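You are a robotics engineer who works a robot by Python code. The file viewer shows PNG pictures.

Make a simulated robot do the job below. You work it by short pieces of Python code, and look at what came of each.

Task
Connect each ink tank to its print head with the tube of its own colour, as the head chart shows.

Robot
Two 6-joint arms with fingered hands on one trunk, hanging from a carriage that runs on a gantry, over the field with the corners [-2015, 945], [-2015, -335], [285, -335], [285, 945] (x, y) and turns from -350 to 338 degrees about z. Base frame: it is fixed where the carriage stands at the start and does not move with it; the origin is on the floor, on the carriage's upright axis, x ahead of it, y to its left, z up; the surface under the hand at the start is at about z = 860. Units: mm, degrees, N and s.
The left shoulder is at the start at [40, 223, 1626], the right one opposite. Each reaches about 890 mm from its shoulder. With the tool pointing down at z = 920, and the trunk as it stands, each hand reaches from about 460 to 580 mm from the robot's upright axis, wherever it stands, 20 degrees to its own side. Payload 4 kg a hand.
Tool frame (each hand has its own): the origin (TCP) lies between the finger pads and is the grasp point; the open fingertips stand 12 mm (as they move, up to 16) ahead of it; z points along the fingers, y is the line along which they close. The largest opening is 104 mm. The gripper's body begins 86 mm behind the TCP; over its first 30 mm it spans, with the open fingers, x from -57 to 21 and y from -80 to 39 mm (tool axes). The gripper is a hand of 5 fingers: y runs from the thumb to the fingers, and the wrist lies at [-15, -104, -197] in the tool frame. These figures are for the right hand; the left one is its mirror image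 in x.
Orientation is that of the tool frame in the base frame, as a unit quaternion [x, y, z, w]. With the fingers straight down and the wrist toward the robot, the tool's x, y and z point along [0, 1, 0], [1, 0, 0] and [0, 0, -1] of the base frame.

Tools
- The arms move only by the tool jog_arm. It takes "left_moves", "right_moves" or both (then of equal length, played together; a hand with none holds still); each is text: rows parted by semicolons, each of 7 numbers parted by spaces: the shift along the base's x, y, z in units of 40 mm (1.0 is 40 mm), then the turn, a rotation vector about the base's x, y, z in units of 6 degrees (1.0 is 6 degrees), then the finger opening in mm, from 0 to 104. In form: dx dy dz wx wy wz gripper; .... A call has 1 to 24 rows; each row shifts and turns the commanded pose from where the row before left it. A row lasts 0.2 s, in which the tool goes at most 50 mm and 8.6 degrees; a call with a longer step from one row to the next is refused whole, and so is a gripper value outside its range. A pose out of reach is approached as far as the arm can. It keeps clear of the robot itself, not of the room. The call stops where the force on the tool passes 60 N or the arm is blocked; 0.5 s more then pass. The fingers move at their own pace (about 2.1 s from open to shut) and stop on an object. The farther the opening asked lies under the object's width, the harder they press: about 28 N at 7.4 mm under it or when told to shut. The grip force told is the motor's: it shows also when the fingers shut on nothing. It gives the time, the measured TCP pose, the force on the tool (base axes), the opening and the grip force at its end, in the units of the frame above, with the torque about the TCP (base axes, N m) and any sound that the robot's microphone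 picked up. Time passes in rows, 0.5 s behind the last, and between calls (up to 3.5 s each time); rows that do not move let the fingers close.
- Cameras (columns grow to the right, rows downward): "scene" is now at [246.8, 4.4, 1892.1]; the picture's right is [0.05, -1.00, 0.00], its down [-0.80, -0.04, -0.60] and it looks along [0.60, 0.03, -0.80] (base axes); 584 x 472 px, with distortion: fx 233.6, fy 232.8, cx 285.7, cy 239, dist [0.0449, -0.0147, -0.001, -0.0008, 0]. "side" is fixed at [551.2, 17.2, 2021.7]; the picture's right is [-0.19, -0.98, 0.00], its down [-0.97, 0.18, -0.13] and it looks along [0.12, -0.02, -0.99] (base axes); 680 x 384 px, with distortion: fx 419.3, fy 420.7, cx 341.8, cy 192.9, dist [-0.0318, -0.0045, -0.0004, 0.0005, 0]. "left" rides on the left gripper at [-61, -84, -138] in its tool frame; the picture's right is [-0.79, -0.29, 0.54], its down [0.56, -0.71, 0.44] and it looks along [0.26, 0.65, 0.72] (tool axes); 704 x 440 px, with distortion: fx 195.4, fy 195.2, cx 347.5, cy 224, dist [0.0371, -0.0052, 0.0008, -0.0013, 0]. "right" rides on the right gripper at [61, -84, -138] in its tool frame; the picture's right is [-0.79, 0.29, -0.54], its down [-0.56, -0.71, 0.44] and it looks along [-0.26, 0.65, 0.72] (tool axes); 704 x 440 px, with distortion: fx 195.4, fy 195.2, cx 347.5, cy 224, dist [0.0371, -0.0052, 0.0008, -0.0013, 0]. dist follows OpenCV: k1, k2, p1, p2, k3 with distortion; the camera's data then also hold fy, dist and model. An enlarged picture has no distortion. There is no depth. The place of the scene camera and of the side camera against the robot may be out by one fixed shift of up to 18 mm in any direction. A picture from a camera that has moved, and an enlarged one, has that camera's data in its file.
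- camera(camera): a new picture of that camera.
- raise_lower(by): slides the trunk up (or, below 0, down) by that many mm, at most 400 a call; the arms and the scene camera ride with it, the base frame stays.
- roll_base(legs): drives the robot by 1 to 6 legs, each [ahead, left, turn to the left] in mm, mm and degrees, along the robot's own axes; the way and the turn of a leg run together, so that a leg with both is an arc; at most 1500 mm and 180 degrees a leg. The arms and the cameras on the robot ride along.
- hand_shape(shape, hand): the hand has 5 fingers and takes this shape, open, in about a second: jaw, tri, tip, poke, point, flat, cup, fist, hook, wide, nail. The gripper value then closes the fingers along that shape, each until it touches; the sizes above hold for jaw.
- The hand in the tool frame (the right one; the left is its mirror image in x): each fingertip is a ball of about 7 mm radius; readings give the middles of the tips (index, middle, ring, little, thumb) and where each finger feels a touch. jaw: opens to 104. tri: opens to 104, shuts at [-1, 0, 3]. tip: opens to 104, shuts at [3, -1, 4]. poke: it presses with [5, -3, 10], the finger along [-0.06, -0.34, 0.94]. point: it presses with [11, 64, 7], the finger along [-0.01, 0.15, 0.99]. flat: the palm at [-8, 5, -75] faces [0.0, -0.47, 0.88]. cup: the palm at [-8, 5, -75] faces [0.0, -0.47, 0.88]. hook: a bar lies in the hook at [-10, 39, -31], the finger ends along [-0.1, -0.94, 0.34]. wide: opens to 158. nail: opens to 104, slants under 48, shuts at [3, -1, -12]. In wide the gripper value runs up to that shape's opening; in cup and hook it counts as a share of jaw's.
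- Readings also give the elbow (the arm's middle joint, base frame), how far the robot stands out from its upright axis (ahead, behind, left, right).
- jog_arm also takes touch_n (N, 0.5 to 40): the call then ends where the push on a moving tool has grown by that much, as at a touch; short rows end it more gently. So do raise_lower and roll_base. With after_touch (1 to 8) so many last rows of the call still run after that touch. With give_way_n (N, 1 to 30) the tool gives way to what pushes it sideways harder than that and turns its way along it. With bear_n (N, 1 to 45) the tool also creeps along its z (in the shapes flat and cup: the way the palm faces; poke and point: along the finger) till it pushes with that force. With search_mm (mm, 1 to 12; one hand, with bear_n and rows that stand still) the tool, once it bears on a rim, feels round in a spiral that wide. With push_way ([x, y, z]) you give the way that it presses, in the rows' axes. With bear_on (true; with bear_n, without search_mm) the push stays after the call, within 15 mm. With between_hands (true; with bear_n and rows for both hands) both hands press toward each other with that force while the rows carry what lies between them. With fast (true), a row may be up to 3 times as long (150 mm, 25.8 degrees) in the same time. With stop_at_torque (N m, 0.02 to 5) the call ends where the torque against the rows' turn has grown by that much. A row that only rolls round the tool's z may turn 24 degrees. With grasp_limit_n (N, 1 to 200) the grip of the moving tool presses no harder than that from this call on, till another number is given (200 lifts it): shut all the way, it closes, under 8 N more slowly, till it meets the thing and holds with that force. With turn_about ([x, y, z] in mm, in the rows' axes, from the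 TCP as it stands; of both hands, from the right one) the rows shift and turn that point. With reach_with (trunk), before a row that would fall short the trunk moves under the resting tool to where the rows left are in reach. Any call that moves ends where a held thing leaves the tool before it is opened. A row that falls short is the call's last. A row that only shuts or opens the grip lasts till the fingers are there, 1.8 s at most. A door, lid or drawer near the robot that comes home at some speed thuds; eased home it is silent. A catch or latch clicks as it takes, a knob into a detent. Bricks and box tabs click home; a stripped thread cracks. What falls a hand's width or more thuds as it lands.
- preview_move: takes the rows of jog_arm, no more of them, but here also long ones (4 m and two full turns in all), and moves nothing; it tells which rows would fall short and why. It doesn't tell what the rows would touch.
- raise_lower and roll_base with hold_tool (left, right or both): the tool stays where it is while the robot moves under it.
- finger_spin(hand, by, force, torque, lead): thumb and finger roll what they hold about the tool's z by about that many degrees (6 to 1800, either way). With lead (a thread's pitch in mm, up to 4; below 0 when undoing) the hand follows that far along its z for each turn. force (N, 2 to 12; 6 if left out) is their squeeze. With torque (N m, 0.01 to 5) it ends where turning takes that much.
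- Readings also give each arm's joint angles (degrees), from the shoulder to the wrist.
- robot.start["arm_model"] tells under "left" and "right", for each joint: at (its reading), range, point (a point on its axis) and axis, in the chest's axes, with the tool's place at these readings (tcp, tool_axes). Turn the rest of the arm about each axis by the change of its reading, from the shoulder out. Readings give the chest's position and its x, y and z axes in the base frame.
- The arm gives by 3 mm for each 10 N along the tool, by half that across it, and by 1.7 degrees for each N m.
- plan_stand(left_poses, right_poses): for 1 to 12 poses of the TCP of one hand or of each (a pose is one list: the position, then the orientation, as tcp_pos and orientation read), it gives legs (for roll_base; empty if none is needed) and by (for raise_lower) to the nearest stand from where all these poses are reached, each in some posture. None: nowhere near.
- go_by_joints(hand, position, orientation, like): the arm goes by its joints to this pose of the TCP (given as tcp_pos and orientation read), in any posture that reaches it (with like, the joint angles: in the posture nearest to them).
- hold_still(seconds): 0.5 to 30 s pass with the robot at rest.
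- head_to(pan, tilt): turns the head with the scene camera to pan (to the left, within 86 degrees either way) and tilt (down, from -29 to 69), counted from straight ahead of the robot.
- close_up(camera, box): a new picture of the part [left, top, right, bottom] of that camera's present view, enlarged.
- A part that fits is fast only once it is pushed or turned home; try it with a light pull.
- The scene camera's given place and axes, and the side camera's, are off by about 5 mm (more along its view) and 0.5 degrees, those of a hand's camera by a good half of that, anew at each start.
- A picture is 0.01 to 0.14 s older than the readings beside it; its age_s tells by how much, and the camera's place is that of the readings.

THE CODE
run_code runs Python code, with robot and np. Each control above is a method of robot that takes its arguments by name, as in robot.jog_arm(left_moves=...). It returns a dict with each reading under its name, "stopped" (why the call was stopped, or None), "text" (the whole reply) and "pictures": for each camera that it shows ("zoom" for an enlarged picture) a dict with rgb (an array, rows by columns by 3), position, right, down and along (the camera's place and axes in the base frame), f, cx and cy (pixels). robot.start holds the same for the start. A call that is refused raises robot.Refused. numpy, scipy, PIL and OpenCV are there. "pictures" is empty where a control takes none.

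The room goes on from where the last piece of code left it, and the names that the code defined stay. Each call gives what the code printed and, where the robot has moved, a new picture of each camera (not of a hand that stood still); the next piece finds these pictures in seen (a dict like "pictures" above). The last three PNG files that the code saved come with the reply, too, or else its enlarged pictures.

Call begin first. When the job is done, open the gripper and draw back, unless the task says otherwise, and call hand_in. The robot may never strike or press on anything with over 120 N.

Request:
begin()

```text
The code runs in /workdir/runs/start0.
clock: 0.0
left_tcp_pos: [541.5, 307.3, 1100.3]
left_orientation: [0.706, 0.708, 0.0, 0.001]
left_force: [-0.7, -0.2, -1.2]
left_torque: [-0.03, 0.01, 0.0]
left_grip_width: 103.4
left_grip_force: 0.1
left_shape: jaw
left_fingertips: [[-11.2, 58.2, 3.3], [10.3, 59.7, 4.3], [30.9, 59.0, -0.4], [55.2, 55.4, -18.6], [0.5, -58.8, 1.2]]
left_joint angles: [9.7, 5.3, 0.0, 86.7, 5.4, -59.3, -0.3]
left_elbow: [125.0, 254.0, 1294.4]
right_tcp_pos: [616.3, -90.9, 981.0]
right_orientation: [0.708, 0.707, 0.0, 0.0]
right_force: [-0.6, 0.3, 0.2]
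right_torque: [0.04, 0.0, -0.01]
right_grip_width: 103.7
right_grip_force: 0.1
right_shape: jaw
right_fingertips: [[10.9, 58.4, 2.8], [-10.0, 59.3, 3.7], [-31.1, 59.0, -0.4], [-55.1, 55.4, -17.4], [0.9, -58.2, 1.8]]
right_joint angles: [41.9, -5.0, 0.0, 12.7, 163.9, 18.3, -164.2]
right_elbow: [291.2, -195.3, 1389.3]
trunk travel left (down, up): [-799.0, 1.0]
robot x, y, heading: [-2.7, -0.8, -0.2]
stands out: [692.0, 94.0, 369.0, 283.0]
chest position: [0.4, -1.0, 1626.8]
chest axes: [[1.0, 0.0, 0.0], [0.0, 1.0, 0.0], [0.0, 0.0, 1.0]]
head pan, tilt: [2.9, 53.1]
at 0 s; pictures: scene, right, left, side
```

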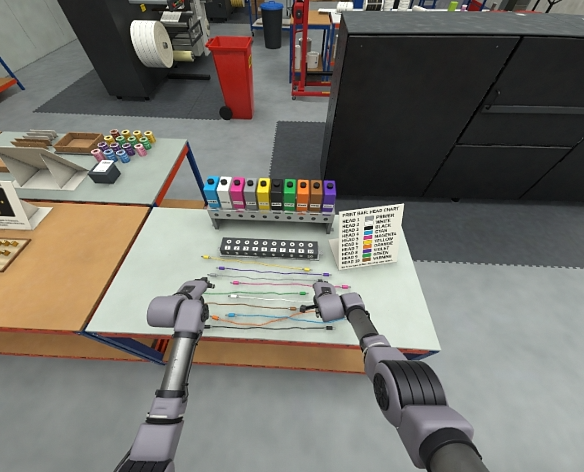

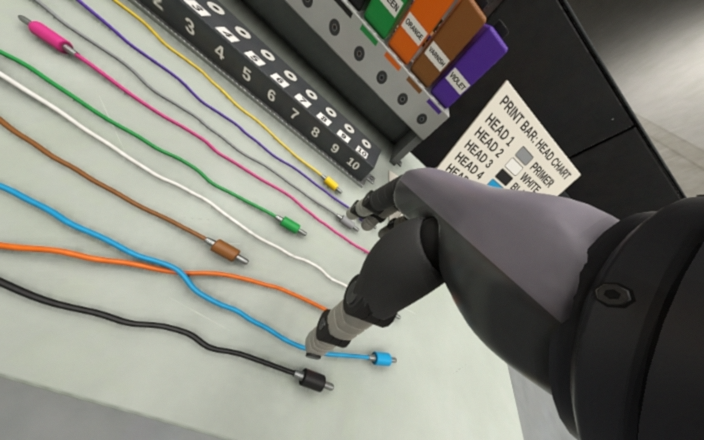

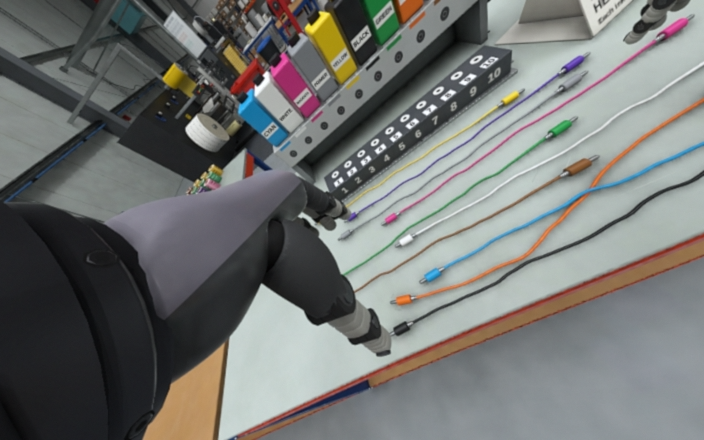

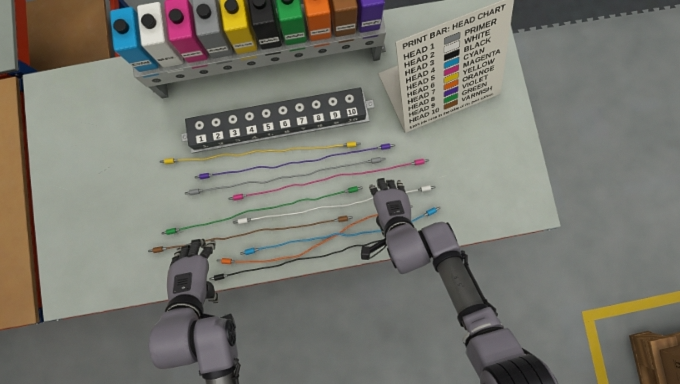

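```python
import json
print({k:v for k,v in robot.start.items() if k not in('pictures','text')})
from PIL import Image
def save(p,name,scale=1):
    im=Image.fromarray(p['rgb'])
    if scale!=1: im=im.resize((int(im.width*scale),int(im.height*scale)),Image.LANCZOS)
    im.save(name)
r=robot.close_up(camera='side',box=[380,0,530,140]); p=r['pictures']['zoom']; save(p,'a.png'); print(r['text']); print({k:v for k,v in p.items() if k!='rgb'}, p['rgb'].shape)
r=robot.close_up(camera='side',box=[100,0,400,170]); p=r['pictures']['zoom']; save(p,'b.png')
r=robot.close_up(camera='scene',box=[195,170,345,270]); p=r['pictures']['zoom']; save(p,'c.png')
print({k:v for k,v in robot.start['pictures']['side'].items() if k!='rgb'})
```

```text
{'stopped': None, 'clock': 0.0, 'left_tcp_pos': [541.5, 307.3, 1100.3], 'left_orientation': [0.706, 0.708, 0.0, 0.001], 'left_force': [-0.7, -0.2, -1.2], 'left_torque': [-0.03, 0.01, 0.0], 'left_grip_width': 103.4, 'left_grip_force': 0.1, 'left_shape': 'jaw', 'left_fingertips': [[-11.2, 58.2, 3.3], [10.3, 59.7, 4.3], [30.9, 59.0, -0.4], [55.2, 55.4, -18.6], [0.5, -58.8, 1.2]], 'left_joint angles': [9.7, 5.3, 0.0, 86.7, 5.4, -59.3, -0.3], 'left_elbow': [125.0, 254.0, 1294.4], 'right_tcp_pos': [616.3, -90.9, 981.0], 'right_orientation': [0.708, 0.707, 0.0, 0.0], 'right_force': [-0.6, 0.3, 0.2], 'right_torque': [0.04, 0.0, -0.01], 'right_grip_width': 103.7, 'right_grip_force': 0.1, 'right_shape': 'jaw', 'right_fingertips': [[10.9, 58.4, 2.8], [-10.0, 59.3, 3.7], [-31.1, 59.0, -0.4], [-55.1, 55.4, -17.4], [0.9, -58.2, 1.8]], 'right_joint angles': [41.9, -5.0, 0.0, 12.7, 163.9, 18.3, -164.2], 'right_elbow': [291.2, -195.3, 1389.3], 'trunk travel left (down, up)': [-799.0, 1.0], 'robot x, y, heading': [-2.7, -0.8, -0.2], 'stands out': [692.0, 94.0, 369.0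, 283.0], 'chest position': [0.4, -1.0, 1626.8], 'chest axes': [[1.0, 0.0, 0.0], [0.0, 1.0, 0.0], [0.0, 0.0, 1.0]], 'head pan, tilt': [2.9, 53.1], 'arm_model': {'left': {'at': [9.67, 5.29, 0.0, 86.65, 5.42, -59.33, -0.27], 'range': [[-66.0, 170.0], [-23.0, 147.0], [0.0, 0.0], [2.0, 144.0], [-164.0, 164.0], [-115.0, 115.0], [-172.0, 172.0]], 'point': [[40.0, 152.3, 0.0], [40.0, 223.0, 0.0], [57.3, 232.5, -101.3], [127.4, 254.7, -332.7], [228.9, 258.1, -351.7], [437.4, 321.8, -328.7], [470.5, 321.8, -372.7]], 'axis': [[0.0, -1.0, 0.0], [0.9858, 0.0, 0.168], [0.0, 0.0, 0.0], [0.0155, -0.9957, -0.091], [-0.9939, -0.0054, -0.1104], [0.0051, -1.0, 0.0029], [-0.6019, -0.0008, 0.7985]], 'slides': [False, False, False, False, False, False, False], 'tcp': [541.9, 306.9, -526.0], 'tool_axes': [[-0.0013, 1.0, 0.0], [1.0, 0.0013, 0.0002], [0.0002, 0.0, -1.0]]}, 'right': {'at': [41.9, -5.02, 0.0, 12.73, 163.86, 18.32, -164.21], 'range': [[-66.0, 170.0], [-23.0, 147.0], [0.0, 0.0], [2.0, 144.0], [-164.0, 164.0], [-115.0, 115.0], [-172.0, 172.0]], 'point': [[40.0, -152.4, 0.0], [40.0, -223.0, 0.0], [108.7, -214.0, -76.5], [291.5, -192.9, -234.9], [354.3, -183.9, -316.5], [511.4, -105.8, -447.8], [544.5, -105.8, -491.7]], 'axis': [[0.0, -1.0, 0.0], [-0.7443, 0.0, -0.6678], [0.0, 0.0, 0.0], [0.0584, -0.9962, -0.0651], [0.8129, 0.0853, -0.5761], [-0.2172, 0.9623, -0.164], [0.6018, -0.0003, -0.7986]], 'slides': [False, False, False, False, False, False, False], 'tcp': [615.9, -90.8, -645.0], 'tool_axes': [[0.0002, 1.0, -0.0002], [1.0, -0.0002, 0.0], [0.0, -0.0002, -1.0]]}}}
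2.71 times; it has an f, cx and cy of its own
{'position': array([ 551.2,   17.2, 2021.7]), 'right': array([-0.1858, -0.9826,  0.    ]), 'down': array([-0.9746,  0.1843, -0.1269]), 'along': array([ 0.1247, -0.0236, -0.9919]), 'f': 1135.8, 'cx': 30.0, 'cy': 527.7, 'age_s': 0.105} (385, 680, 3)
{'position': array([ 551.2,   17.2, 2021.7]), 'right': array([-0.1858, -0.9826,  0.    ]), 'down': array([-0.9746,  0.1843, -0.1269]), 'along': array([ 0.1247, -0.0236, -0.9919]), 'f': 419.3, 'cx': 341.8, 'cy': 192.9, 'fy': 420.7, 'dist': array([-0.0318, -0.0045, -0.0004,  0.0005,  0.    ]), 'model': 'radial', 'age_s': 0.105}
at 0 s; pictures: a.png, b.png, c.png
```

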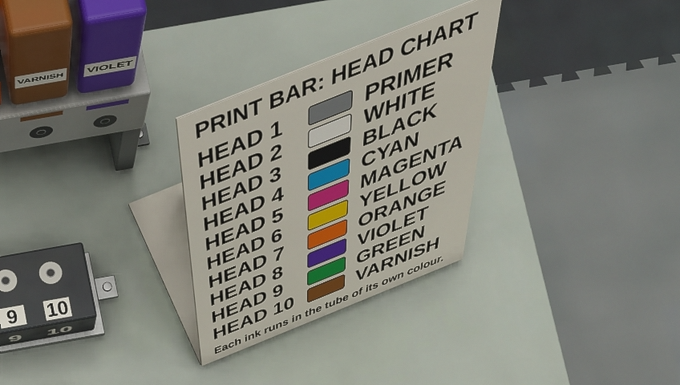

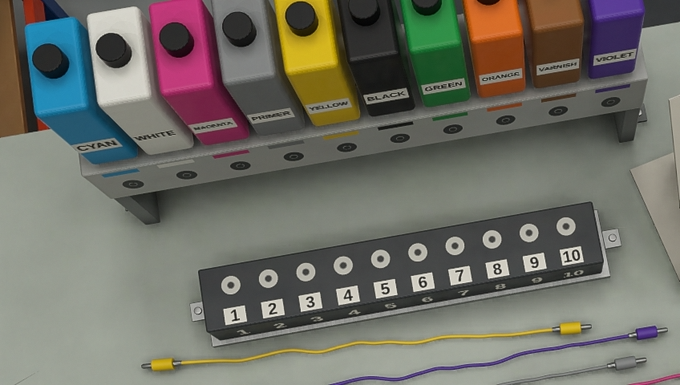

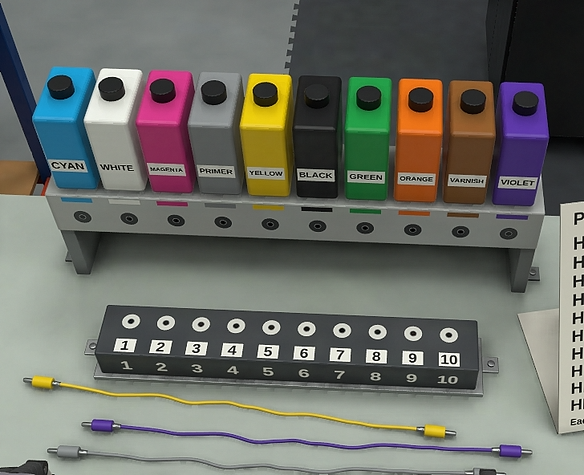

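```python
import cv2
from scipy.spatial.transform import Rotation as Rot
def ray(p,u,v):
    if 'dist' in p and p.get('dist') is not None:
        K=np.array([[p['f'],0,p['cx']],[0,p.get('fy',p['f']),p['cy']],[0,0,1]])
        x,y=cv2.undistortPointsIter(np.array([[[u,v]]],float),K,np.array(p['dist']),None,None,(cv2.TERM_CRITERIA_COUNT|cv2.TERM_CRITERIA_EPS,100,1e-9))[0,0]
    else:
        x=(u-p['cx'])/p['f']; y=(v-p['cy'])/p.get('fy',p['f'])
    d=x*np.array(p['right'])+y*np.array(p['down'])+np.array(p['along'])
    return np.array(p['position'],float), d/np.linalg.norm(d)
def onz(p,u,v,z):
    o,d=ray(p,u,v); return o+d*(z-o[2])/d[2]
def proj(p,X):
    X=np.atleast_2d(np.array(X,float))-p['position']
    c=np.stack([X@p['right'],X@p['down'],X@p['along']],1)
    K=np.array([[p['f'],0,p['cx']],[0,p.get('fy',p['f']),p['cy']],[0,0,1]])
    dist=np.array(p['dist']) if p.get('dist') is not None else np.zeros(5)
    uv,_=cv2.projectPoints(c,np.zeros(3),np.zeros(3),K,dist)
    return uv[:,0,:].squeeze()
def tri(rays):
    A=np.zeros((3,3));b=np.zeros(3)
    for o,d in rays:
        M=np.eye(3)-np.outer(d,d);A+=M;b+=M@o
    X=np.linalg.solve(A,b)
    return X,[round(float(np.linalg.norm((np.eye(3)-np.outer(d,d))@(X-o))),2) for o,d in rays]
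def zoom(cam,box,name=None):
    p=robot.close_up(camera=cam,box=[int(b) for b in box])['pictures']['zoom']
    if name: save(p,name)
    return p
np.set_printoptions(precision=2,suppress=True,linewidth=150)
z1=zoom('side',[140,130,300,290],'a.png')
z2=zoom('side',[290,130,450,290],'b.png')
z3=zoom('right',[180,160,420,400],'c.png')
```

```text
at 0 s; pictures: a.png, b.png, c.png
```

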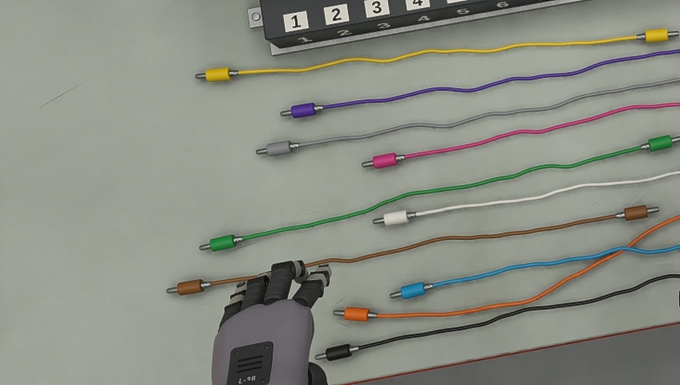

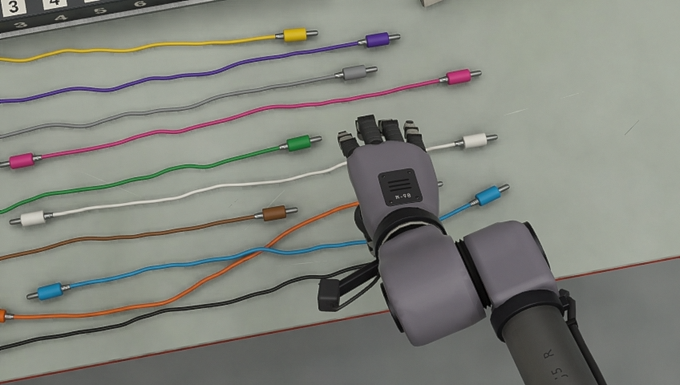

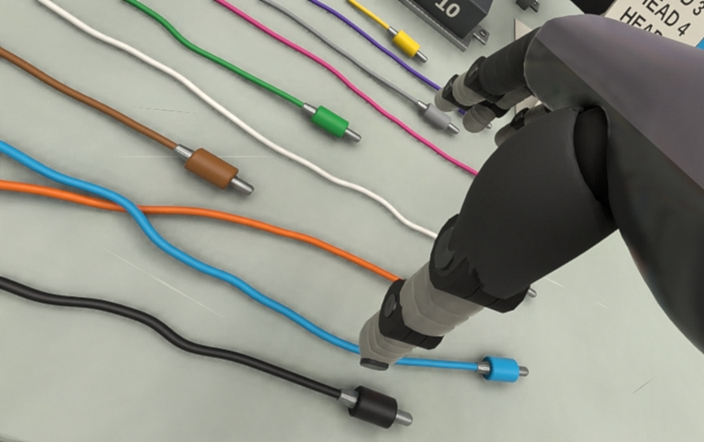

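```python
S=robot.start['pictures']
za=zoom('side',[110,40,250,150],'a.png')
zb=zoom('side',[260,20,400,130],'b.png')
zc=zoom('scene',[200,200,340,270],'c.png')
for z in (za,zb,zc): print({k:v for k,v in z.items() if k!='rgb'})
```

```text
{'position': array([ 551.2,   17.2, 2021.7]), 'right': array([-0.19, -0.98,  0.  ]), 'down': array([-0.97,  0.18, -0.13]), 'along': array([ 0.12, -0.02, -0.99]), 'f': 1443.2, 'cx': 903.6, 'cy': 532.4, 'age_s': 0.105}
{'position': array([ 551.2,   17.2, 2021.7]), 'right': array([-0.19, -0.98,  0.  ]), 'down': array([-0.97,  0.18, -0.13]), 'along': array([ 0.12, -0.02, -0.99]), 'f': 1458.4, 'cx': 381.4, 'cy': 603.2, 'age_s': 0.105}
{'position': array([ 246.8,    4.4, 1892.1]), 'right': array([ 0.05, -1.  ,  0.  ]), 'down': array([-0.8 , -0.04, -0.6 ]), 'along': array([ 0.6 ,  0.03, -0.8 ]), 'f': 979.2, 'cx': 356.7, 'cy': 254.0, 'age_s': 0.04}
at 0 s; pictures: a.png, b.png, c.png
```

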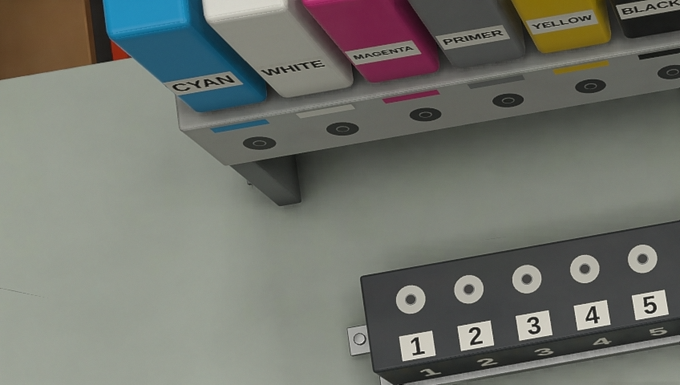

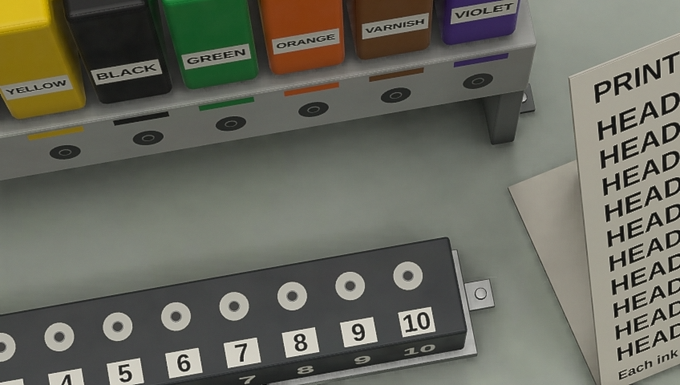

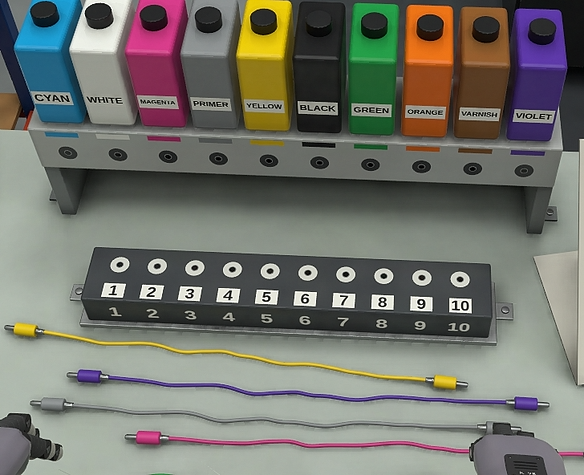

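```python
print('T1',tri([ray(za,260,143),ray(zc,67.5,152.5)]))
print('T10',tri([ray(zb,478,81),ray(zc,523.5,171)]))
print('H1',tri([ray(za,410.5,299),ray(zc,119.5,265)]))
print('H10',tri([ray(zb,408,275.5),ray(zc,459.5,279)]))
zl=zoom('left',[230,0,530,230],'a.png')
zr=zoom('right',[230,0,490,200],'b.png')
```

```text
T1 (array([1052.7 ,  403.99, 1001.01]), [1.98, 1.98])
T10 (array([1047.9 , -153.58, 1002.95]), [4.24, 4.24])
H1 (array([943.64, 334.59, 919.62]), [2.83, 2.83])
H10 (array([938.07, -81.26, 926.58]), [4.17, 4.17])
at 0 s; pictures: a.png, b.png
```

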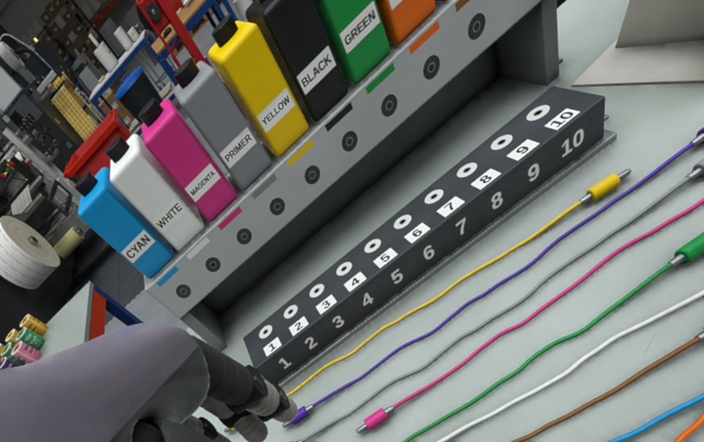

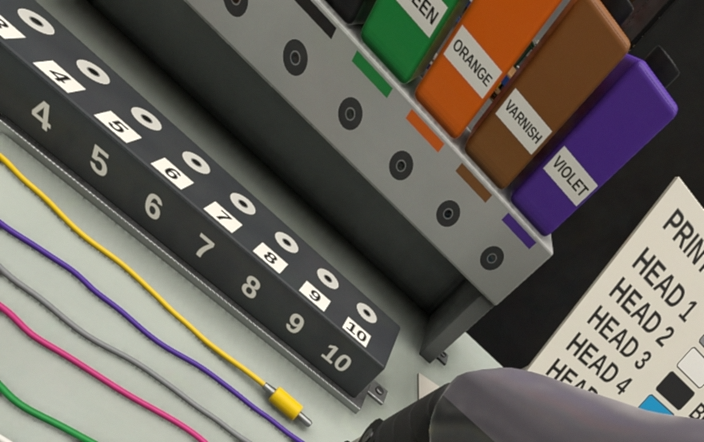

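```python
L={'T1':(183.5,291),'T6':(349.5,141),'T7':(389.5,105),'T8':(431.5,67),'T9':(477,25.5),'H1':(265.5,331),'H4':(344,269),'H7':(434,196.5),'H10':(539,112.5)}
Rr={'T6':(294.5,57.5),'T7':(350,114),'T8':(401,165),'T9':(448,213.5),'T10':(492,258),'H4':(93,71),'H7':(242,203),'H10':(366,313)}
for k in L:
    if k in Rr: print(k,tri([ray(zl,*L[k]),ray(zr,*Rr[k])]))
Sd={'T1':(za,260,143),'T6':(zb,148,138),'T7':(zb,231,123.5),'T8':(zb,313.5,109.5),'T9':(zb,396,95),'T10':(zb,478,81),'H1':(za,410.5,299),'H4':(za,584.5,269),'H7':(zb,234,306),'H10':(zb,408,275.5)}
for k in Sd:
    rs=[ray(*Sd[k])]
    if k in L: rs.append(ray(zl,*L[k]))
    if k in Rr: rs.append(ray(zr,*Rr[k]))
    print(k,tri(rs))
```

```text
T6 (array([1044.24,  102.36,  991.62]), [0.83, 0.83])
T7 (array([1044.34,   39.74,  991.36]), [0.78, 0.78])
T8 (array([1044.51,  -22.11,  991.43]), [0.91, 0.91])
T9 (array([1044.54,  -84.69,  991.24]), [0.42, 0.42])
H4 (array([931.67, 203.  , 917.23]), [1.68, 1.68])
H7 (array([931.25,  65.16, 916.85]), [1.02, 1.02])
H10 (array([930.86, -73.51, 916.09]), [0.59, 0.59])
T1 (array([1061.43,  415.2 ,  983.19]), [2.21, 2.21])
T6 (array([1054.58,  101.09,  988.71]), [3.12, 2.26, 3.75])
T7 (array([1054.73,   37.78,  988.41]), [2.41, 2.35, 3.3])
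T8 (array([1054.41,  -24.91,  988.58]), [1.98, 2.31, 2.93])
T9 (array([1054.41,  -88.2 ,  988.38]), [1.39, 2.12, 2.43])
T10 (array([1054.78, -150.58,  989.  ]), [1.0, 1.0])
H1 (array([948.86, 342.77, 904.91]), [0.95, 0.95])
H4 (array([941.4 , 203.33, 912.63]), [4.32, 3.38, 4.47])
H7 (array([941.91,  63.38, 911.56]), [3.28, 3.04, 4.07])
H10 (array([942.03, -77.66, 910.32]), [1.82, 3.07, 2.84])
at 0 s; pictures: none, as the robot has not moved
```

```python
import time; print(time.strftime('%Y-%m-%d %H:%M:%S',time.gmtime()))
r=robot.jog_arm(right_moves='0 0 1 0 0 0 104; 0 0 1 0 0 0 104; 0 0 0.5 0 0 0 104')
print(r['text'])
for sh in ['tri','nail','tip']:
    r=robot.hand_shape(shape=sh,hand='right'); print(sh,r['right_fingertips'],r['right_grip_width'])
    for g in [30,14]:
        r=robot.jog_arm(right_moves=f'0 0 0 0 0 0 {g};0 0 0 0 0 0 {g}'); print(g,r['right_fingertips'],r['right_grip_width'])
    zoom('right',[230,120,530,400],f'{sh}.png')
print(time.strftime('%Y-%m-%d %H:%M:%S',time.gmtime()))
```

```text
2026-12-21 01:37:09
clock: 0.8
left_tcp_pos: [541.7, 307.3, 1100.4]
left_orientation: [0.706, 0.708, 0.0, 0.001]
left_force: [-0.8, 0.4, 0.0]
left_torque: [-0.01, 0.02, 0.01]
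left_grip_width: 103.4
left_grip_force: 0.1
left_shape: jaw
left_fingertips: [[-11.2, 58.2, 3.3], [10.3, 59.7, 4.3], [30.9, 59.0, -0.4], [55.2, 55.4, -18.6], [0.5, -58.8, 1.2]]
left_joint angles: [9.7, 5.3, 0.0, 86.6, 5.4, -59.3, -0.3]
left_elbow: [125.0, 254.0, 1294.4]
right_tcp_pos: [618.7, -91.3, 987.0]
right_orientation: [0.708, 0.707, 0.001, 0.0]
right_force: [-0.5, 0.0, 0.0]
right_torque: [-0.01, 0.02, 0.0]
right_grip_width: 103.7
right_grip_force: 0.0
right_shape: jaw
right_fingertips: [[10.9, 58.4, 2.8], [-10.0, 59.3, 3.7], [-31.1, 59.0, -0.4], [-55.1, 55.4, -17.4], [0.9, -58.2, 1.8]]
right_joint angles: [47.6, -5.1, 0.0, 2.7, 158.9, 14.2, -158.5]
right_elbow: [312.2, -192.5, 1417.9]
right hand out of reach, approached as far as the arm can: row 1 (row 1: joint 3 at its end (1 is at the shoulder); short by 34.0 mm and 0.0 degrees)
right joints allow a turn about the tool's z of: [0.0, 0.0]
trunk travel left (down, up): [-799.0, 1.0]
robot x, y, heading: [-2.7, -0.8, -0.2]
stands out: [693.0, 94.0, 369.0, 283.0]
chest position: [0.5, -1.0, 1627.0]
chest axes: [[1.0, 0.0, 0.0002], [0.0, 1.0, 0.0], [-0.0002, 0.0, 1.0]]
head pan, tilt: [2.9, 53.1]
tri [[10.9, 58.4, 2.8], [-10.0, 59.3, 3.7], [-26.1, -8.1, -51.9], [-41.7, -11.0, -57.1], [0.9, -58.2, 1.8]] 103.8
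30 [[6.9, 21.5, 4.0], [-10.0, 22.1, 4.7], [-25.6, -7.2, -54.8], [-42.4, -10.0, -61.8], [0.2, -22.5, 2.9]] 29.6
14 [[6.8, 13.5, 4.1], [-10.2, 13.8, 3.9], [-25.6, -7.2, -54.8], [-42.4, -10.0, -61.8], [0.9, -14.6, 2.5]] 13.9
nail [[10.4, 54.1, 4.1], [-10.2, -5.8, -43.6], [-25.6, -7.2, -54.8], [-42.4, -10.0, -61.8], [0.2, -57.9, 1.8]] 95.1
30 [[8.6, 21.1, -12.3], [-10.0, -4.1, -47.4], [-25.6, -7.2, -54.8], [-42.4, -10.0, -61.8], [2.0, -21.9, -13.5]] 29.8
14 [[7.1, 13.0, -11.9], [-10.0, -4.1, -47.4], [-25.6, -7.2, -54.8], [-41.6, -10.2, -61.8], [1.0, -15.2, -12.9]] 13.7
tip [[11.1, 56.4, 3.8], [-10.0, -4.1, -47.4], [-25.6, -7.2, -54.8], [-41.8, -9.6, -62.2], [-0.4, -57.4, 2.0]] 94.3
30 [[7.0, 20.5, 4.1], [-10.0, -4.1, -47.4], [-25.6, -7.2, -54.8], [-41.7, -9.0, -61.7], [-0.1, -21.7, 2.9]] 30.2
14 [[7.1, 12.0, 3.8], [-9.9, -4.3, -48.0], [-25.8, -6.8, -55.7], [-42.5, -9.4, -62.8], [0.2, -13.4, 3.6]] 12.8
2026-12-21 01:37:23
at 15 s; pictures: scene, right, side, tri.png, nail.png, tip.png
```

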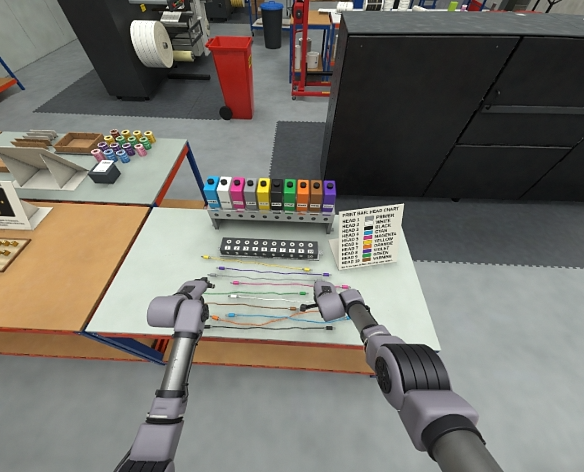

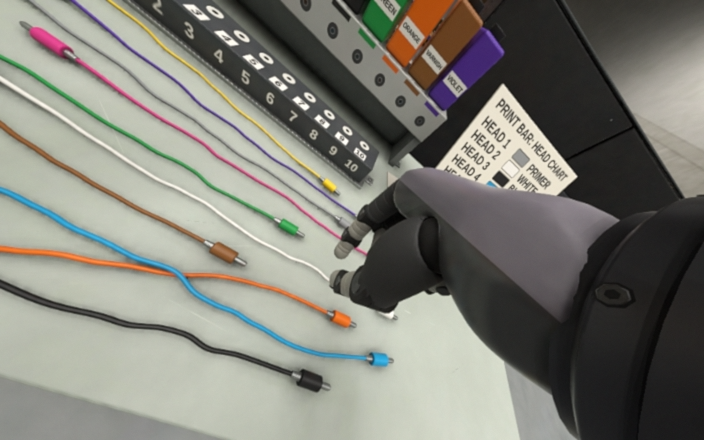

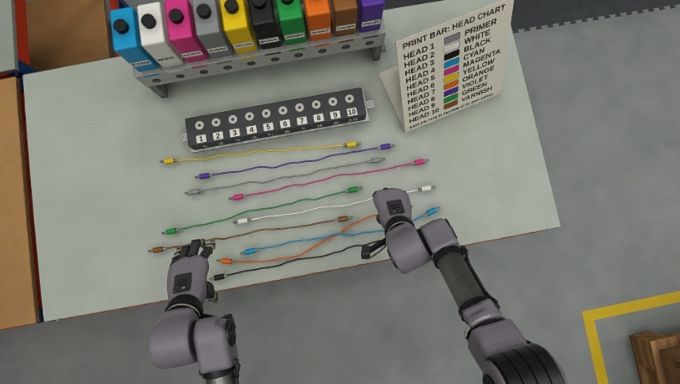

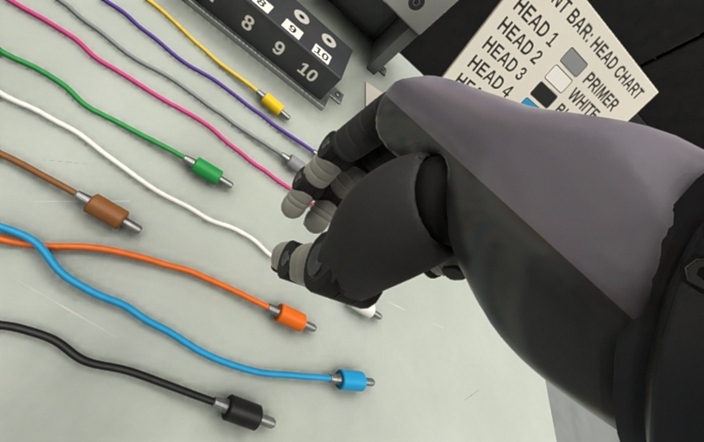

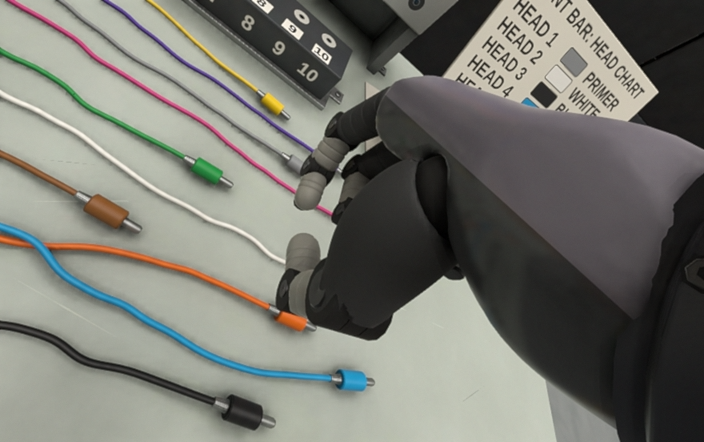

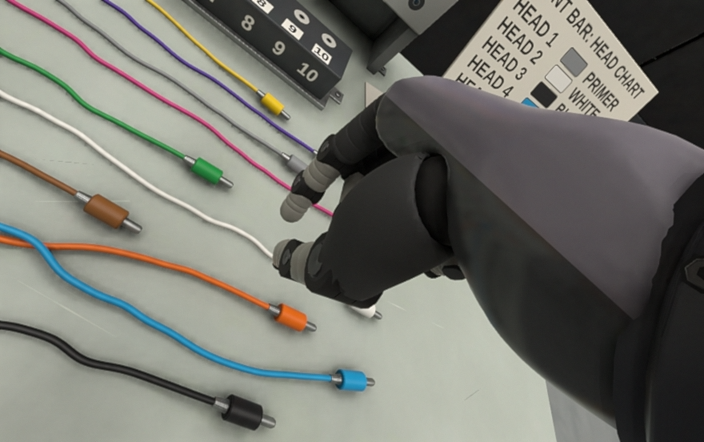

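```python
lib=r'''
import numpy as np, cv2
from scipy.spatial.transform import Rotation as Rot
from scipy.optimize import least_squares
AM=robot.start['arm_model']
JI=[0,1,3,4,5,6]
def rodr(a,t):
    K=np.array([[0,-a[2],a[1]],[a[2],0,-a[0]],[-a[1],a[0],0]])
    return np.eye(3)+np.sin(t)*K+(1-np.cos(t))*K@K
_AM={}
for h in AM:
    m=AM[h]
    ax=[np.array(m['axis'][i],float) for i in JI]; ax=[a/np.linalg.norm(a) for a in ax]
    U,_,Vt=np.linalg.svd(np.array(m['tool_axes'],float).T)
    _AM[h]=dict(ax=ax,pt=[np.array(m['point'][i],float) for i in JI],at=np.array([m['at'][i] for i in JI]),lo=np.array([m['range'][i][0] for i in JI]),hi=np.array([m['range'][i][1] for i in JI]),tcp=np.array(m['tcp'],float),R=U@Vt)
def fk(h,q,full=False):
    m=_AM[h]; R=np.eye(3); t=np.zeros(3); pts=[]; axs=[]
    for a,p,q0,qi in zip(m['ax'],m['pt'],m['at'],q):
        pts.append(R@p+t); axs.append(R@a)
        Ri=rodr(a,np.radians(qi-q0)); t=t+R@(p-Ri@p); R=R@Ri
    if full: return R@m['tcp']+t,R@m['R'],pts,axs
    return R@m['tcp']+t,R@m['R']
def logR(R):
    return cv2.Rodrigues(R)[0].ravel()
def ik(h,p,R,q0,it=60):
    m=_AM[h]; q=np.clip(np.array(q0,float),m['lo'],m['hi'])
    for i in range(it):
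        pp,RR,pts,axs=fk(h,q,True)
        e=np.r_[p-pp,200*logR(R@RR.T)]
        if np.linalg.norm(e)<0.2: break
        J=np.array([np.r_[np.cross(a,pp-c),200*a] for a,c in zip(axs,pts)]).T
        dq=np.degrees(J.T@np.linalg.solve(J@J.T+np.eye(6)*(30+0.05*e@e),e))
        q=np.clip(q+dq,m['lo'],m['hi'])
    return q,np.linalg.norm(e)
def q6(q7): return np.array([q7[i] for i in JI])
def q7(q): return [float(q[0]),float(q[1]),0.0,float(q[2]),float(q[3]),float(q[4]),float(q[5])]
def margin(h,q):
    m=_AM[h]; return float(min((q-m['lo']).min(),(m['hi']-q).min()))
'''
exec(lib)
for h in ['left','right']:
    p,R=fk(h,q6(r[h+'_joint angles'])); print(p+np.array(r['chest position']),r[h+'_tcp_pos'],R.round(3))
z1=zoom('right',[195,225,265,275],'a.png')
z2=zoom('left',[545,140,615,190],'b.png')
z3=zoom('side',[310,195,380,240],'c.png')
```

```text
[ 542.5   306.13 1100.98] [541.5, 307.3, 1100.3] [[-0.  1.  0.]
 [ 1.  0.  0.]
 [ 0.  0. -1.]]
[617.8  -92.69 987.61] [618.5, -91.4, 987.0] [[ 0.  1.  0.]
 [ 1. -0.  0.]
 [ 0.  0. -1.]]
at 15 s; pictures: a.png, b.png, c.png
```

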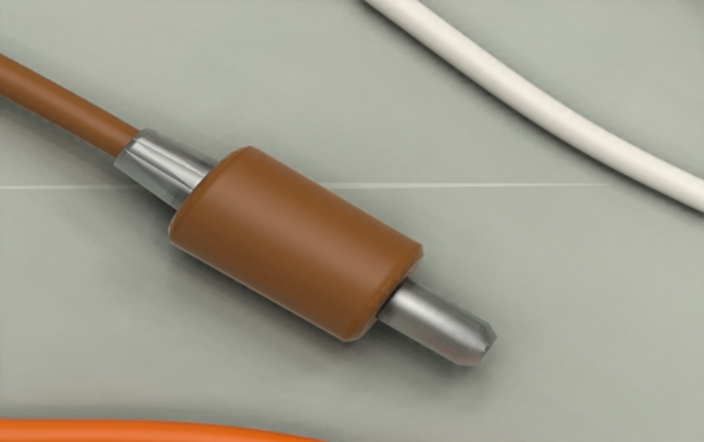

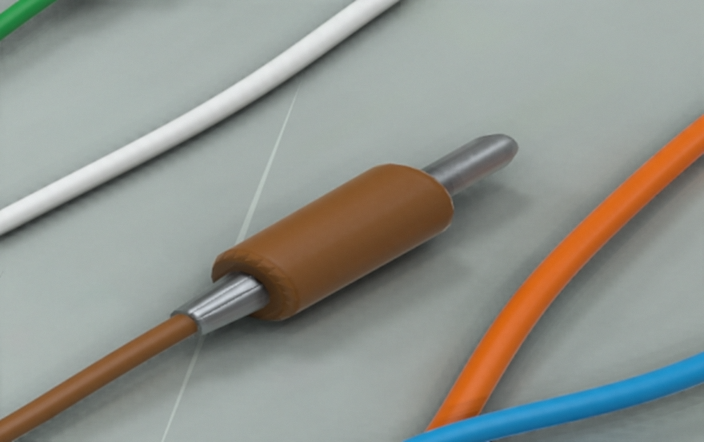

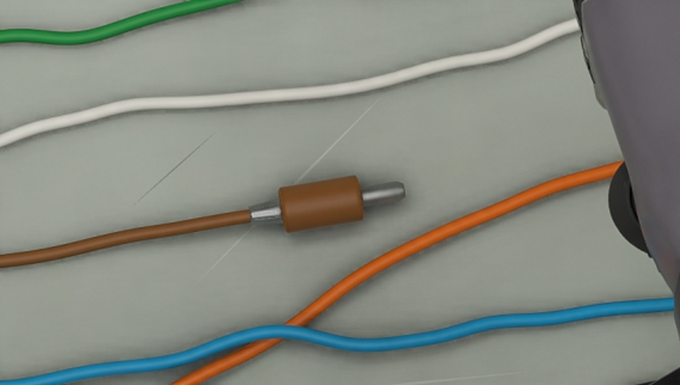

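```python
print(tri([ray(z1,485,349),ray(z2,513,144)]))
print(tri([ray(z1,131,149),ray(z2,187,322)]))
for zc_ in (867,868):
  for nm,(u,v) in dict(tip=(405,189),bf=(361,197),bb=(282,210),tail=(250,215),top=(319,181),bot=(324,226),t1=(384,184),t2=(386,202),c1=(200,216),c2=(202,229)).items():
    print(nm,onz(z3,u,v,zc_),end='; ')
  print()
sd=robot.camera(camera='side')['pictures']['side']
ends={'yellow':[(168,160),(351,144)],'violet':[(204,175),(385,146)],'grey':[(194,191),(376,160)],'magenta':[(237,197),(419,162)],'green':[(171,230),(353,189)],'white':[(241,220),(426,189)],'brown':[(158,249),(343,218)],'cyan':[(249,250),(432,212)],'orange':[(226,260),(409,206)],'black':[(219,277),(404,246)]}
for k,(a,b) in ends.items():
    A=onz(sd,*a,867);B=onz(sd,*b,867);print(k,A,B,np.linalg.norm(A-B))
for nm,uv in dict(fl=(43,321),fr=(560,228),chartFL=(405,133),chartFR=(500,95),chartBL=(380,73)).items(): print(nm,onz(sd,*uv,860))
```

```text
(array([616.4 , -22.46, 868.64]), [1.53, 1.53])
(array([617.63,  27.43, 868.5 ]), [1.02, 1.02])
tip [624.95 -26.99 867.  ]; bf [625.05 -12.61 867.  ]; bb [625.66  13.1  867.  ]; tail [625.99  23.49 867.  ]; top [632.61  -0.31 867.  ]; bot [618.11   0.8  867.  ]; t1 [627.78 -20.66 867.  ]; t2 [621.98 -20.2  867.  ]; c1 [628.66  39.33 867.  ]; c2 [624.44  39.45 867.  ]; 
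tip [624.89 -26.95 868.  ]; bf [624.99 -12.59 868.  ]; bb [625.6  13.1 868. ]; tail [625.93  23.49 868.  ]; top [632.54  -0.3  868.  ]; bot [618.05   0.82 868.  ]; t1 [627.72 -20.63 868.  ]; t2 [621.92 -20.17 868.  ]; c1 [628.59  39.31 868.  ]; c2 [624.38  39.43 868.  ]; 
yellow [879.1  454.47 867.  ] [827.65 -61.49 867.  ] 518.516647929536
violet [817.6  359.89 867.  ] [ 804.22 -154.56  867.  ] 514.6235388611398
grey [778.18 394.04 867.  ] [ 769.65 -121.76  867.  ] 515.8778262859619
magenta [739.21 278.09 867.  ] [ 741.7  -239.25  867.  ] 517.3487331568033
green [682.79 472.57 867.  ] [701.28 -42.89 867.  ] 515.7929668675365
white [674.19 277.09 867.  ] [ 663.53 -242.5   867.  ] 519.6983636395498
brown [637.89 515.35 867.  ] [627.46  -0.61 867.  ] 516.0623019467065
cyan [589.29 268.39 867.  ] [ 597.9  -245.37  867.  ] 513.8310325370669
orange [574.19 334.72 867.  ] [ 626.02 -186.22  867.  ] 523.5103767352307
black [532.59 360.61 867.  ] [ 521.34 -150.31  867.  ] 511.04814298041106
fl [502.01 862.71 860.  ]
fr [ 487.49 -589.78  860.  ]
chartFL [ 832.22 -219.14  860.  ]
chartFR [ 891.99 -513.51  860.  ]
chartBL [1020.65 -184.55  860.  ]
at 15 s; pictures: none, as the robot has not moved
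```

```python
lib2=r'''
def unit(v): v=np.array(v,float); return v/np.linalg.norm(v)
def Rz(d): return rodr(np.array([0,0,1.]),np.radians(d))
EX,EY,EZ=np.eye(3)
def pinch(h,tau=40,skew=15):
    s=1 if h=='right' else -1
    k=np.radians(skew); t=np.radians(tau)
    xp=np.array([s*np.cos(k),-np.sin(k),0]); z=EZ
    a=np.cos(t)*xp+np.sin(t)*z; u=np.sin(t)*xp-np.cos(t)*z
    return np.array([s*3.6,-0.7,3.7]),a,u
def pose_for(g,P,A,U):
    c,a,u=g; A=unit(A); U=unit(np.array(U,float)-A*(A@np.array(U,float))); u=unit(u-a*(a@u))
    R=np.stack([A,U,np.cross(A,U)],1)@np.stack([a,u,np.cross(a,u)],1).T
    return np.array(P,float)-R@c,R
rng=np.random.default_rng(0)
def iks(h,p,R,chest,yaw=0,n=14):
    Rc=Rz(yaw); pl=Rc.T@(p-chest); Rl=Rc.T@R; m=_AM[h]; out=[]
    for i in range(n):
        q0=np.r_[rng.uniform(0,70),rng.uniform(0,50),rng.uniform(40,100),rng.uniform(-150,150),rng.uniform(-90,90),rng.uniform(-150,150)]
        q,e=ik(h,pl,Rl,q0)
        if e<0.5 and all(np.abs(q-o).max()>3 for o in out): out.append(q)
    return out
'''
exec(lib2)
h='right'; g=pinch(h)
def show(nm,h,p,R,ch,yaw=0):
    ss=iks(h,p,R,np.array(ch,float),yaw)
    print(nm,' | '.join(f"{np.round(q).astype(int)} elb{np.round(Rz(yaw)@fk(h,q,True)[2][2]+ch).astype(int)}" for q in ss))
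for ch in ([285,330,1330],):
    for x in (530,700,870):
        show(f'pick{x}',h,*pose_for(g,[x,380,867],EY,EZ),ch)
    for yh in (341,130,-73):
      for phi in (180,215,250,-70):
        show(f'head {yh} phi{phi}',h,*pose_for(g,[931,yh,930],-EZ,Rz(phi)@EX),ch)
    for yt in (413,130,-147):
      for roll in (0,35,70):
        show(f'tank {yt} roll{roll}',h,*pose_for(g,[1031,yt,991],EX,rodr(EX,np.radians(roll))@EZ),ch)
```

```text
pick530 
pick700 
pick870 
head 341 phi180 [  20  -11   72 -138   43   67] elb[ 467  174 1022]
head 341 phi215 [  36   -3   45 -114   70   35] elb[ 552  126 1070] | [  34  -10   69   54  -78 -124] elb[ 539  167 1066]
head 341 phi250 
head 341 phi-70 
head 130 phi180 [  19   14   71 -109   49   60] elb[ 462   23 1024] | [ 17   6  93  49 -58 -98] elb[ 456   72 1012]
head 130 phi215 [ 39  17  36 -99  83  25] elb[ 558    9 1095] | [  36   15   64   77  -86 -130] elb[ 547   21 1079]
head 130 phi250 
head 130 phi-70 
head -73 phi180 [  23   33   75   85  -57 -114] elb[ 465  -80 1076] | [ 26  32  48 -82  59  37] elb[ 480  -74 1080]
head -73 phi215 
head -73 phi250 
head -73 phi-70 
tank 413 roll0 
tank 413 roll35 
tank 413 roll70 [  55  -13   32 -160   59  -45] elb[ 617  183 1161]
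tank 130 roll0 [ 48  -8  59 136  83 -61] elb[ 598  158 1125] | [ 50 -17  37 -53 -75 137] elb[ 598  205 1143]
tank 130 roll35 [ 48  -8  56 -12 -82 130] elb[ 600  158 1127]
tank 130 roll70 [  49   14   42 -137   73  -62] elb[ 596   25 1133] | [ 47   4  59  32 -82 133] elb[ 597   84 1118]
tank -147 roll0 [ 51   9  39 -31 -63 120] elb[ 609   51 1142] | [ 50  21  50 163  69 -73] elb[ 591  -15 1147]
tank -147 roll35 [  66   29   15 -161   62  -85] elb[ 613  -59 1236] | [ 63  18  26  11 -67 109] elb[ 631   -1 1211]
tank -147 roll70
at 15 s; pictures: none, as the robot has not moved
```

```python
t0=time.time()
for ch,yaw in (([285,480,1330],0),([285,560,1330],0),([285,480,1450],0),([200,450,1400],20),([285,400,1400],30)):
    print('---',ch,yaw)
    for x in (530,700,870):
        show(f'pick{x}',h,*pose_for(g,[x,380,867],EY,EZ),ch,yaw)
    for yh in (341,130):
      for phi in (150,180,215):
        show(f'head {yh} phi{phi}',h,*pose_for(g,[931,yh,930],-EZ,Rz(phi)@EX),ch,yaw)
    for yt in (413,130):
      for roll in (0,35):
        show(f'tank {yt} roll{roll}',h,*pose_for(g,[1031,yt,991],EX,rodr(EX,np.radians(roll))@EZ),ch,yaw)
print(time.time()-t0)
```

```text
--- [285, 480, 1330] 0
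pick530 [-41 -22 138  20 -66   6] elb[ 136  384 1070] | [ -41   18  126 -143   44 -153] elb[ 132  153 1063]
pick700 [-11 -14 118  14 -72  20] elb[290 343 997] | [ -11   12  108 -144   59 -154] elb[292 188 993]
pick870 [ 17  -8  86  17 -66  26] elb[ 451  307 1012] | [  17    7   75 -144   58 -162] elb[ 455  216 1013]
head 341 phi150 [ 13 -21  90  -7 -37 -68] elb[ 430  379 1024]
head 341 phi180 [  19    7   74 -118   48   64] elb[ 463  214 1016] | [ 17  -4  93  39 -58 -98] elb[ 457  281 1012]
head 341 phi215 [  34    8   69   71  -84 -126] elb[ 542  210 1065] | [  37   11   42 -103   79   30] elb[ 552  190 1078]
head 130 phi150 [ 13  12  93  25 -40 -67] elb[ 431  183 1010] | [  14   26   77 -126   29   95] elb[ 429  107 1037]
head 130 phi180 [ 22  28  57 -87  54  44] elb[ 469   94 1061] | [  20   27   83   76  -56 -107] elb[ 458   99 1053]
head 130 phi215 
tank 413 roll0 [ 63 -20  28 128  80 -41] elb[ 627  375 1211]
tank 413 roll35 [ 52 -21  45 -23 -77 141] elb[ 597  381 1156]
tank 130 roll0 [ 46   8  62 152  79 -68] elb[ 592  209 1116] | [ 48  -3  46 -41 -71 125] elb[ 600  273 1121]
tank 130 roll35 [ 51   7  53   3 -80 121] elb[ 608  213 1137]
--- [285, 560, 1330] 0
pick530 [ -44   42  123 -133   30 -141] elb[ 171  105 1125] | [-45   9 138  30 -54  28] elb[ 109  280 1067]
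pick700 [-12   6 119  29 -68  30] elb[281 302 989] | [ -12   27  104 -129   52 -154] elb[ 293  181 1024]
pick870 [ 16   3  87  29 -67  26] elb[ 452  317 1009] | [  17   16   72 -132   57 -167] elb[ 453  240 1024]
head 341 phi150 [ 13  -9  94   5 -41 -68] elb[ 432  389 1006] | [  14   10   87 -155   35  110] elb[ 434  277 1008]
head 341 phi180 [  19   16   70 -106   49   58] elb[ 462  241 1028] | [ 17   9  93  52 -57 -98] elb[ 456  284 1015]
head 341 phi215 [ 41  18  33 -98  84  23] elb[ 561  230 1102] | [  37   16   62   79  -87 -132] elb[ 549  240 1086]
head 130 phi150 [ 14  24  88  40 -36 -71] elb[ 430  196 1032] | [  15   32   67 -104   28   76] elb[ 432  155 1057]
head 130 phi180 [ 29  33  42 -80  61  34] elb[ 489  149 1091] | [  25   35   69   88  -59 -118] elb[ 472  139 1088]
head 130 phi215 
tank 413 roll0 [ 54 -21  29 -56 -75 144] elb[ 603  459 1165] | [ 51 -14  53 131  83 -56] elb[ 603  419 1143]
tank 413 roll35 [ 49 -14  53 -17 -80 134] elb[ 598  419 1134]
tank 130 roll0 [ 49   5  43 -34 -67 121] elb[ 604  307 1129] | [ 48  16  56 159  74 -71] elb[ 591  240 1132]
tank 130 roll35 [ 56  15  42   9 -75 114] elb[ 617  250 1168] | [  57   26   34 -161   71  -76] elb[ 600  186 1186]
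--- [285, 480, 1450] 0
pick530 [-37 -12 115  28 -46   4] elb[ 145  326 1164]
pick700 [-11  -9  97  22 -51  15] elb[ 292  312 1111]
pick870 [ 20  -6  61  25 -45  16] elb[ 468  293 1138]
head 341 phi150 [  15   -3   59 -139   10   80] elb[ 441  275 1125] | [ 14 -16  67  -5 -15 -65] elb[ 436  350 1137]
head 341 phi180 [ 20   3  48 -97  38  30] elb[ 473  238 1138] | [  18   -2   72   54  -44 -117] elb[ 462  268 1133]
head 341 phi215 
head 130 phi150 [ 14  10  72  40 -23 -86] elb[ 439  195 1130] | [ 16  15  51 -82  18  36] elb[ 446  170 1138]
head 130 phi180 [  26   22   54   87  -52 -135] elb[ 492  126 1177] | [ 31  21  24 -76  55  12] elb[ 515  135 1188]
head 130 phi215 
tank 413 roll0 
tank 413 roll35 
tank 130 roll0 [ 50   7  34 145  59 -54] elb[ 606  218 1253]
tank 130 roll35 [ 55   6  22   2 -54 120] elb[ 622  219 1277]
--- [200, 450, 1400] 20
pick530 [ -38   23  114 -155   30 -127] elb[ 197   69 1133] | [-39  -7 122  14 -41  35] elb[ 121  227 1115]
pick700 [ -12   25   93 -140   37 -139] elb[ 330  104 1089] | [-13   6 105  18 -49  45] elb[ 283  204 1060]
pick870 [ 16  11  72  28 -46  37] elb[ 452  233 1084] | [  17   22   55 -127   38 -163] elb[ 474  177 1104]
head 341 phi150 [ 15   2  71 -24 -22 -26] elb[ 431  282 1076]
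head 341 phi180 [ 15  17  80  52 -36 -93] elb[ 454  200 1089] | [ 17  21  57 -90  30  47] elb[ 470  180 1101]
head 341 phi215 [  36   25   45   88  -71 -142] elb[ 560  186 1167] | [ 44  25   8 -86  73   7] elb[ 588  202 1197]
head 130 phi150 [  6  28  76  15 -17 -39] elb[ 426  122 1101] | [  6  35  60 -90   8  72] elb[ 440   88 1125]
head 130 phi180 [  12   44   66  103  -38 -123] elb[ 470   59 1162] | [ 16  38  40 -59  46  24] elb[ 482   92 1146]
head 130 phi215 
tank 413 roll0 
tank 413 roll35 [ 58   0  23 -13 -61 150] elb[ 603  360 1244]
tank 130 roll0 [ 50  16  25 -35 -60 141] elb[ 602  258 1209] | [ 47  26  40 158  68 -54] elb[ 599  195 1214]
tank 130 roll35 [  50   37   26 -156   60  -67] elb[ 601  141 1246] | [ 48  26  37  13 -65 126] elb[ 601  199 1217]
--- [285, 400, 1400] 30
pick530 
pick700 [-30  -2 116   4 -41  55] elb[ 299  162 1087] | [ -30   27  111 -163   35 -109] elb[ 398   30 1118]
pick870 [  -5   30   84 -141   35 -130] elb[ 518   80 1100] | [ -6  13  95  16 -45  58] elb[ 465  157 1063]
head 341 phi150 [ -3   3  91 -40 -29  -6] elb[ 449  216 1055] | [ -4  22 102 164  39 168] elb[ 502  120 1079]
head 341 phi180 [  -7   30   84 -103   16   76] elb[ 511   73 1101] | [ -8  19 102  30 -27 -65] elb[ 474  121 1074]
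head 341 phi215 [   0   39   89   98  -49 -122] elb[ 567   57 1132] | [  3  34  64 -70  55  30] elb[ 567   84 1116]
head 130 phi150 [-25  41  88 -53 -18  50] elb[ 475  -10 1152] | [ -26   58  103  159   31 -146] elb[ 534  -52 1225]
head 130 phi180 [-28  49  83  -7  16  -1] elb[ 493  -38 1188]
head 130 phi215 [ -2  49  42 -46  74   9] elb[ 579   12 1173] | [  -6   59   62  138  -64 -155] elb[ 590  -23 1222]
tank 413 roll0 [ 41  -6  44 -49 -87 155] elb[ 629  380 1162] | [ 39   3  64 138  95 -41] elb[ 650  329 1153]
tank 413 roll35 [ 31   3  73 -12 -86 153] elb[ 614  314 1120]
tank 130 roll0 [ 17  25  77 -20 -87 142] elb[ 606  160 1110]
tank 130 roll35 [   8   57   74 -135   67  -36] elb[ 623    4 1219] | [  6  45  89  30 -77 156] elb[ 600   45 1160]
29.458540201187134
at 15 s; pictures: none, as the robot has not moved
```

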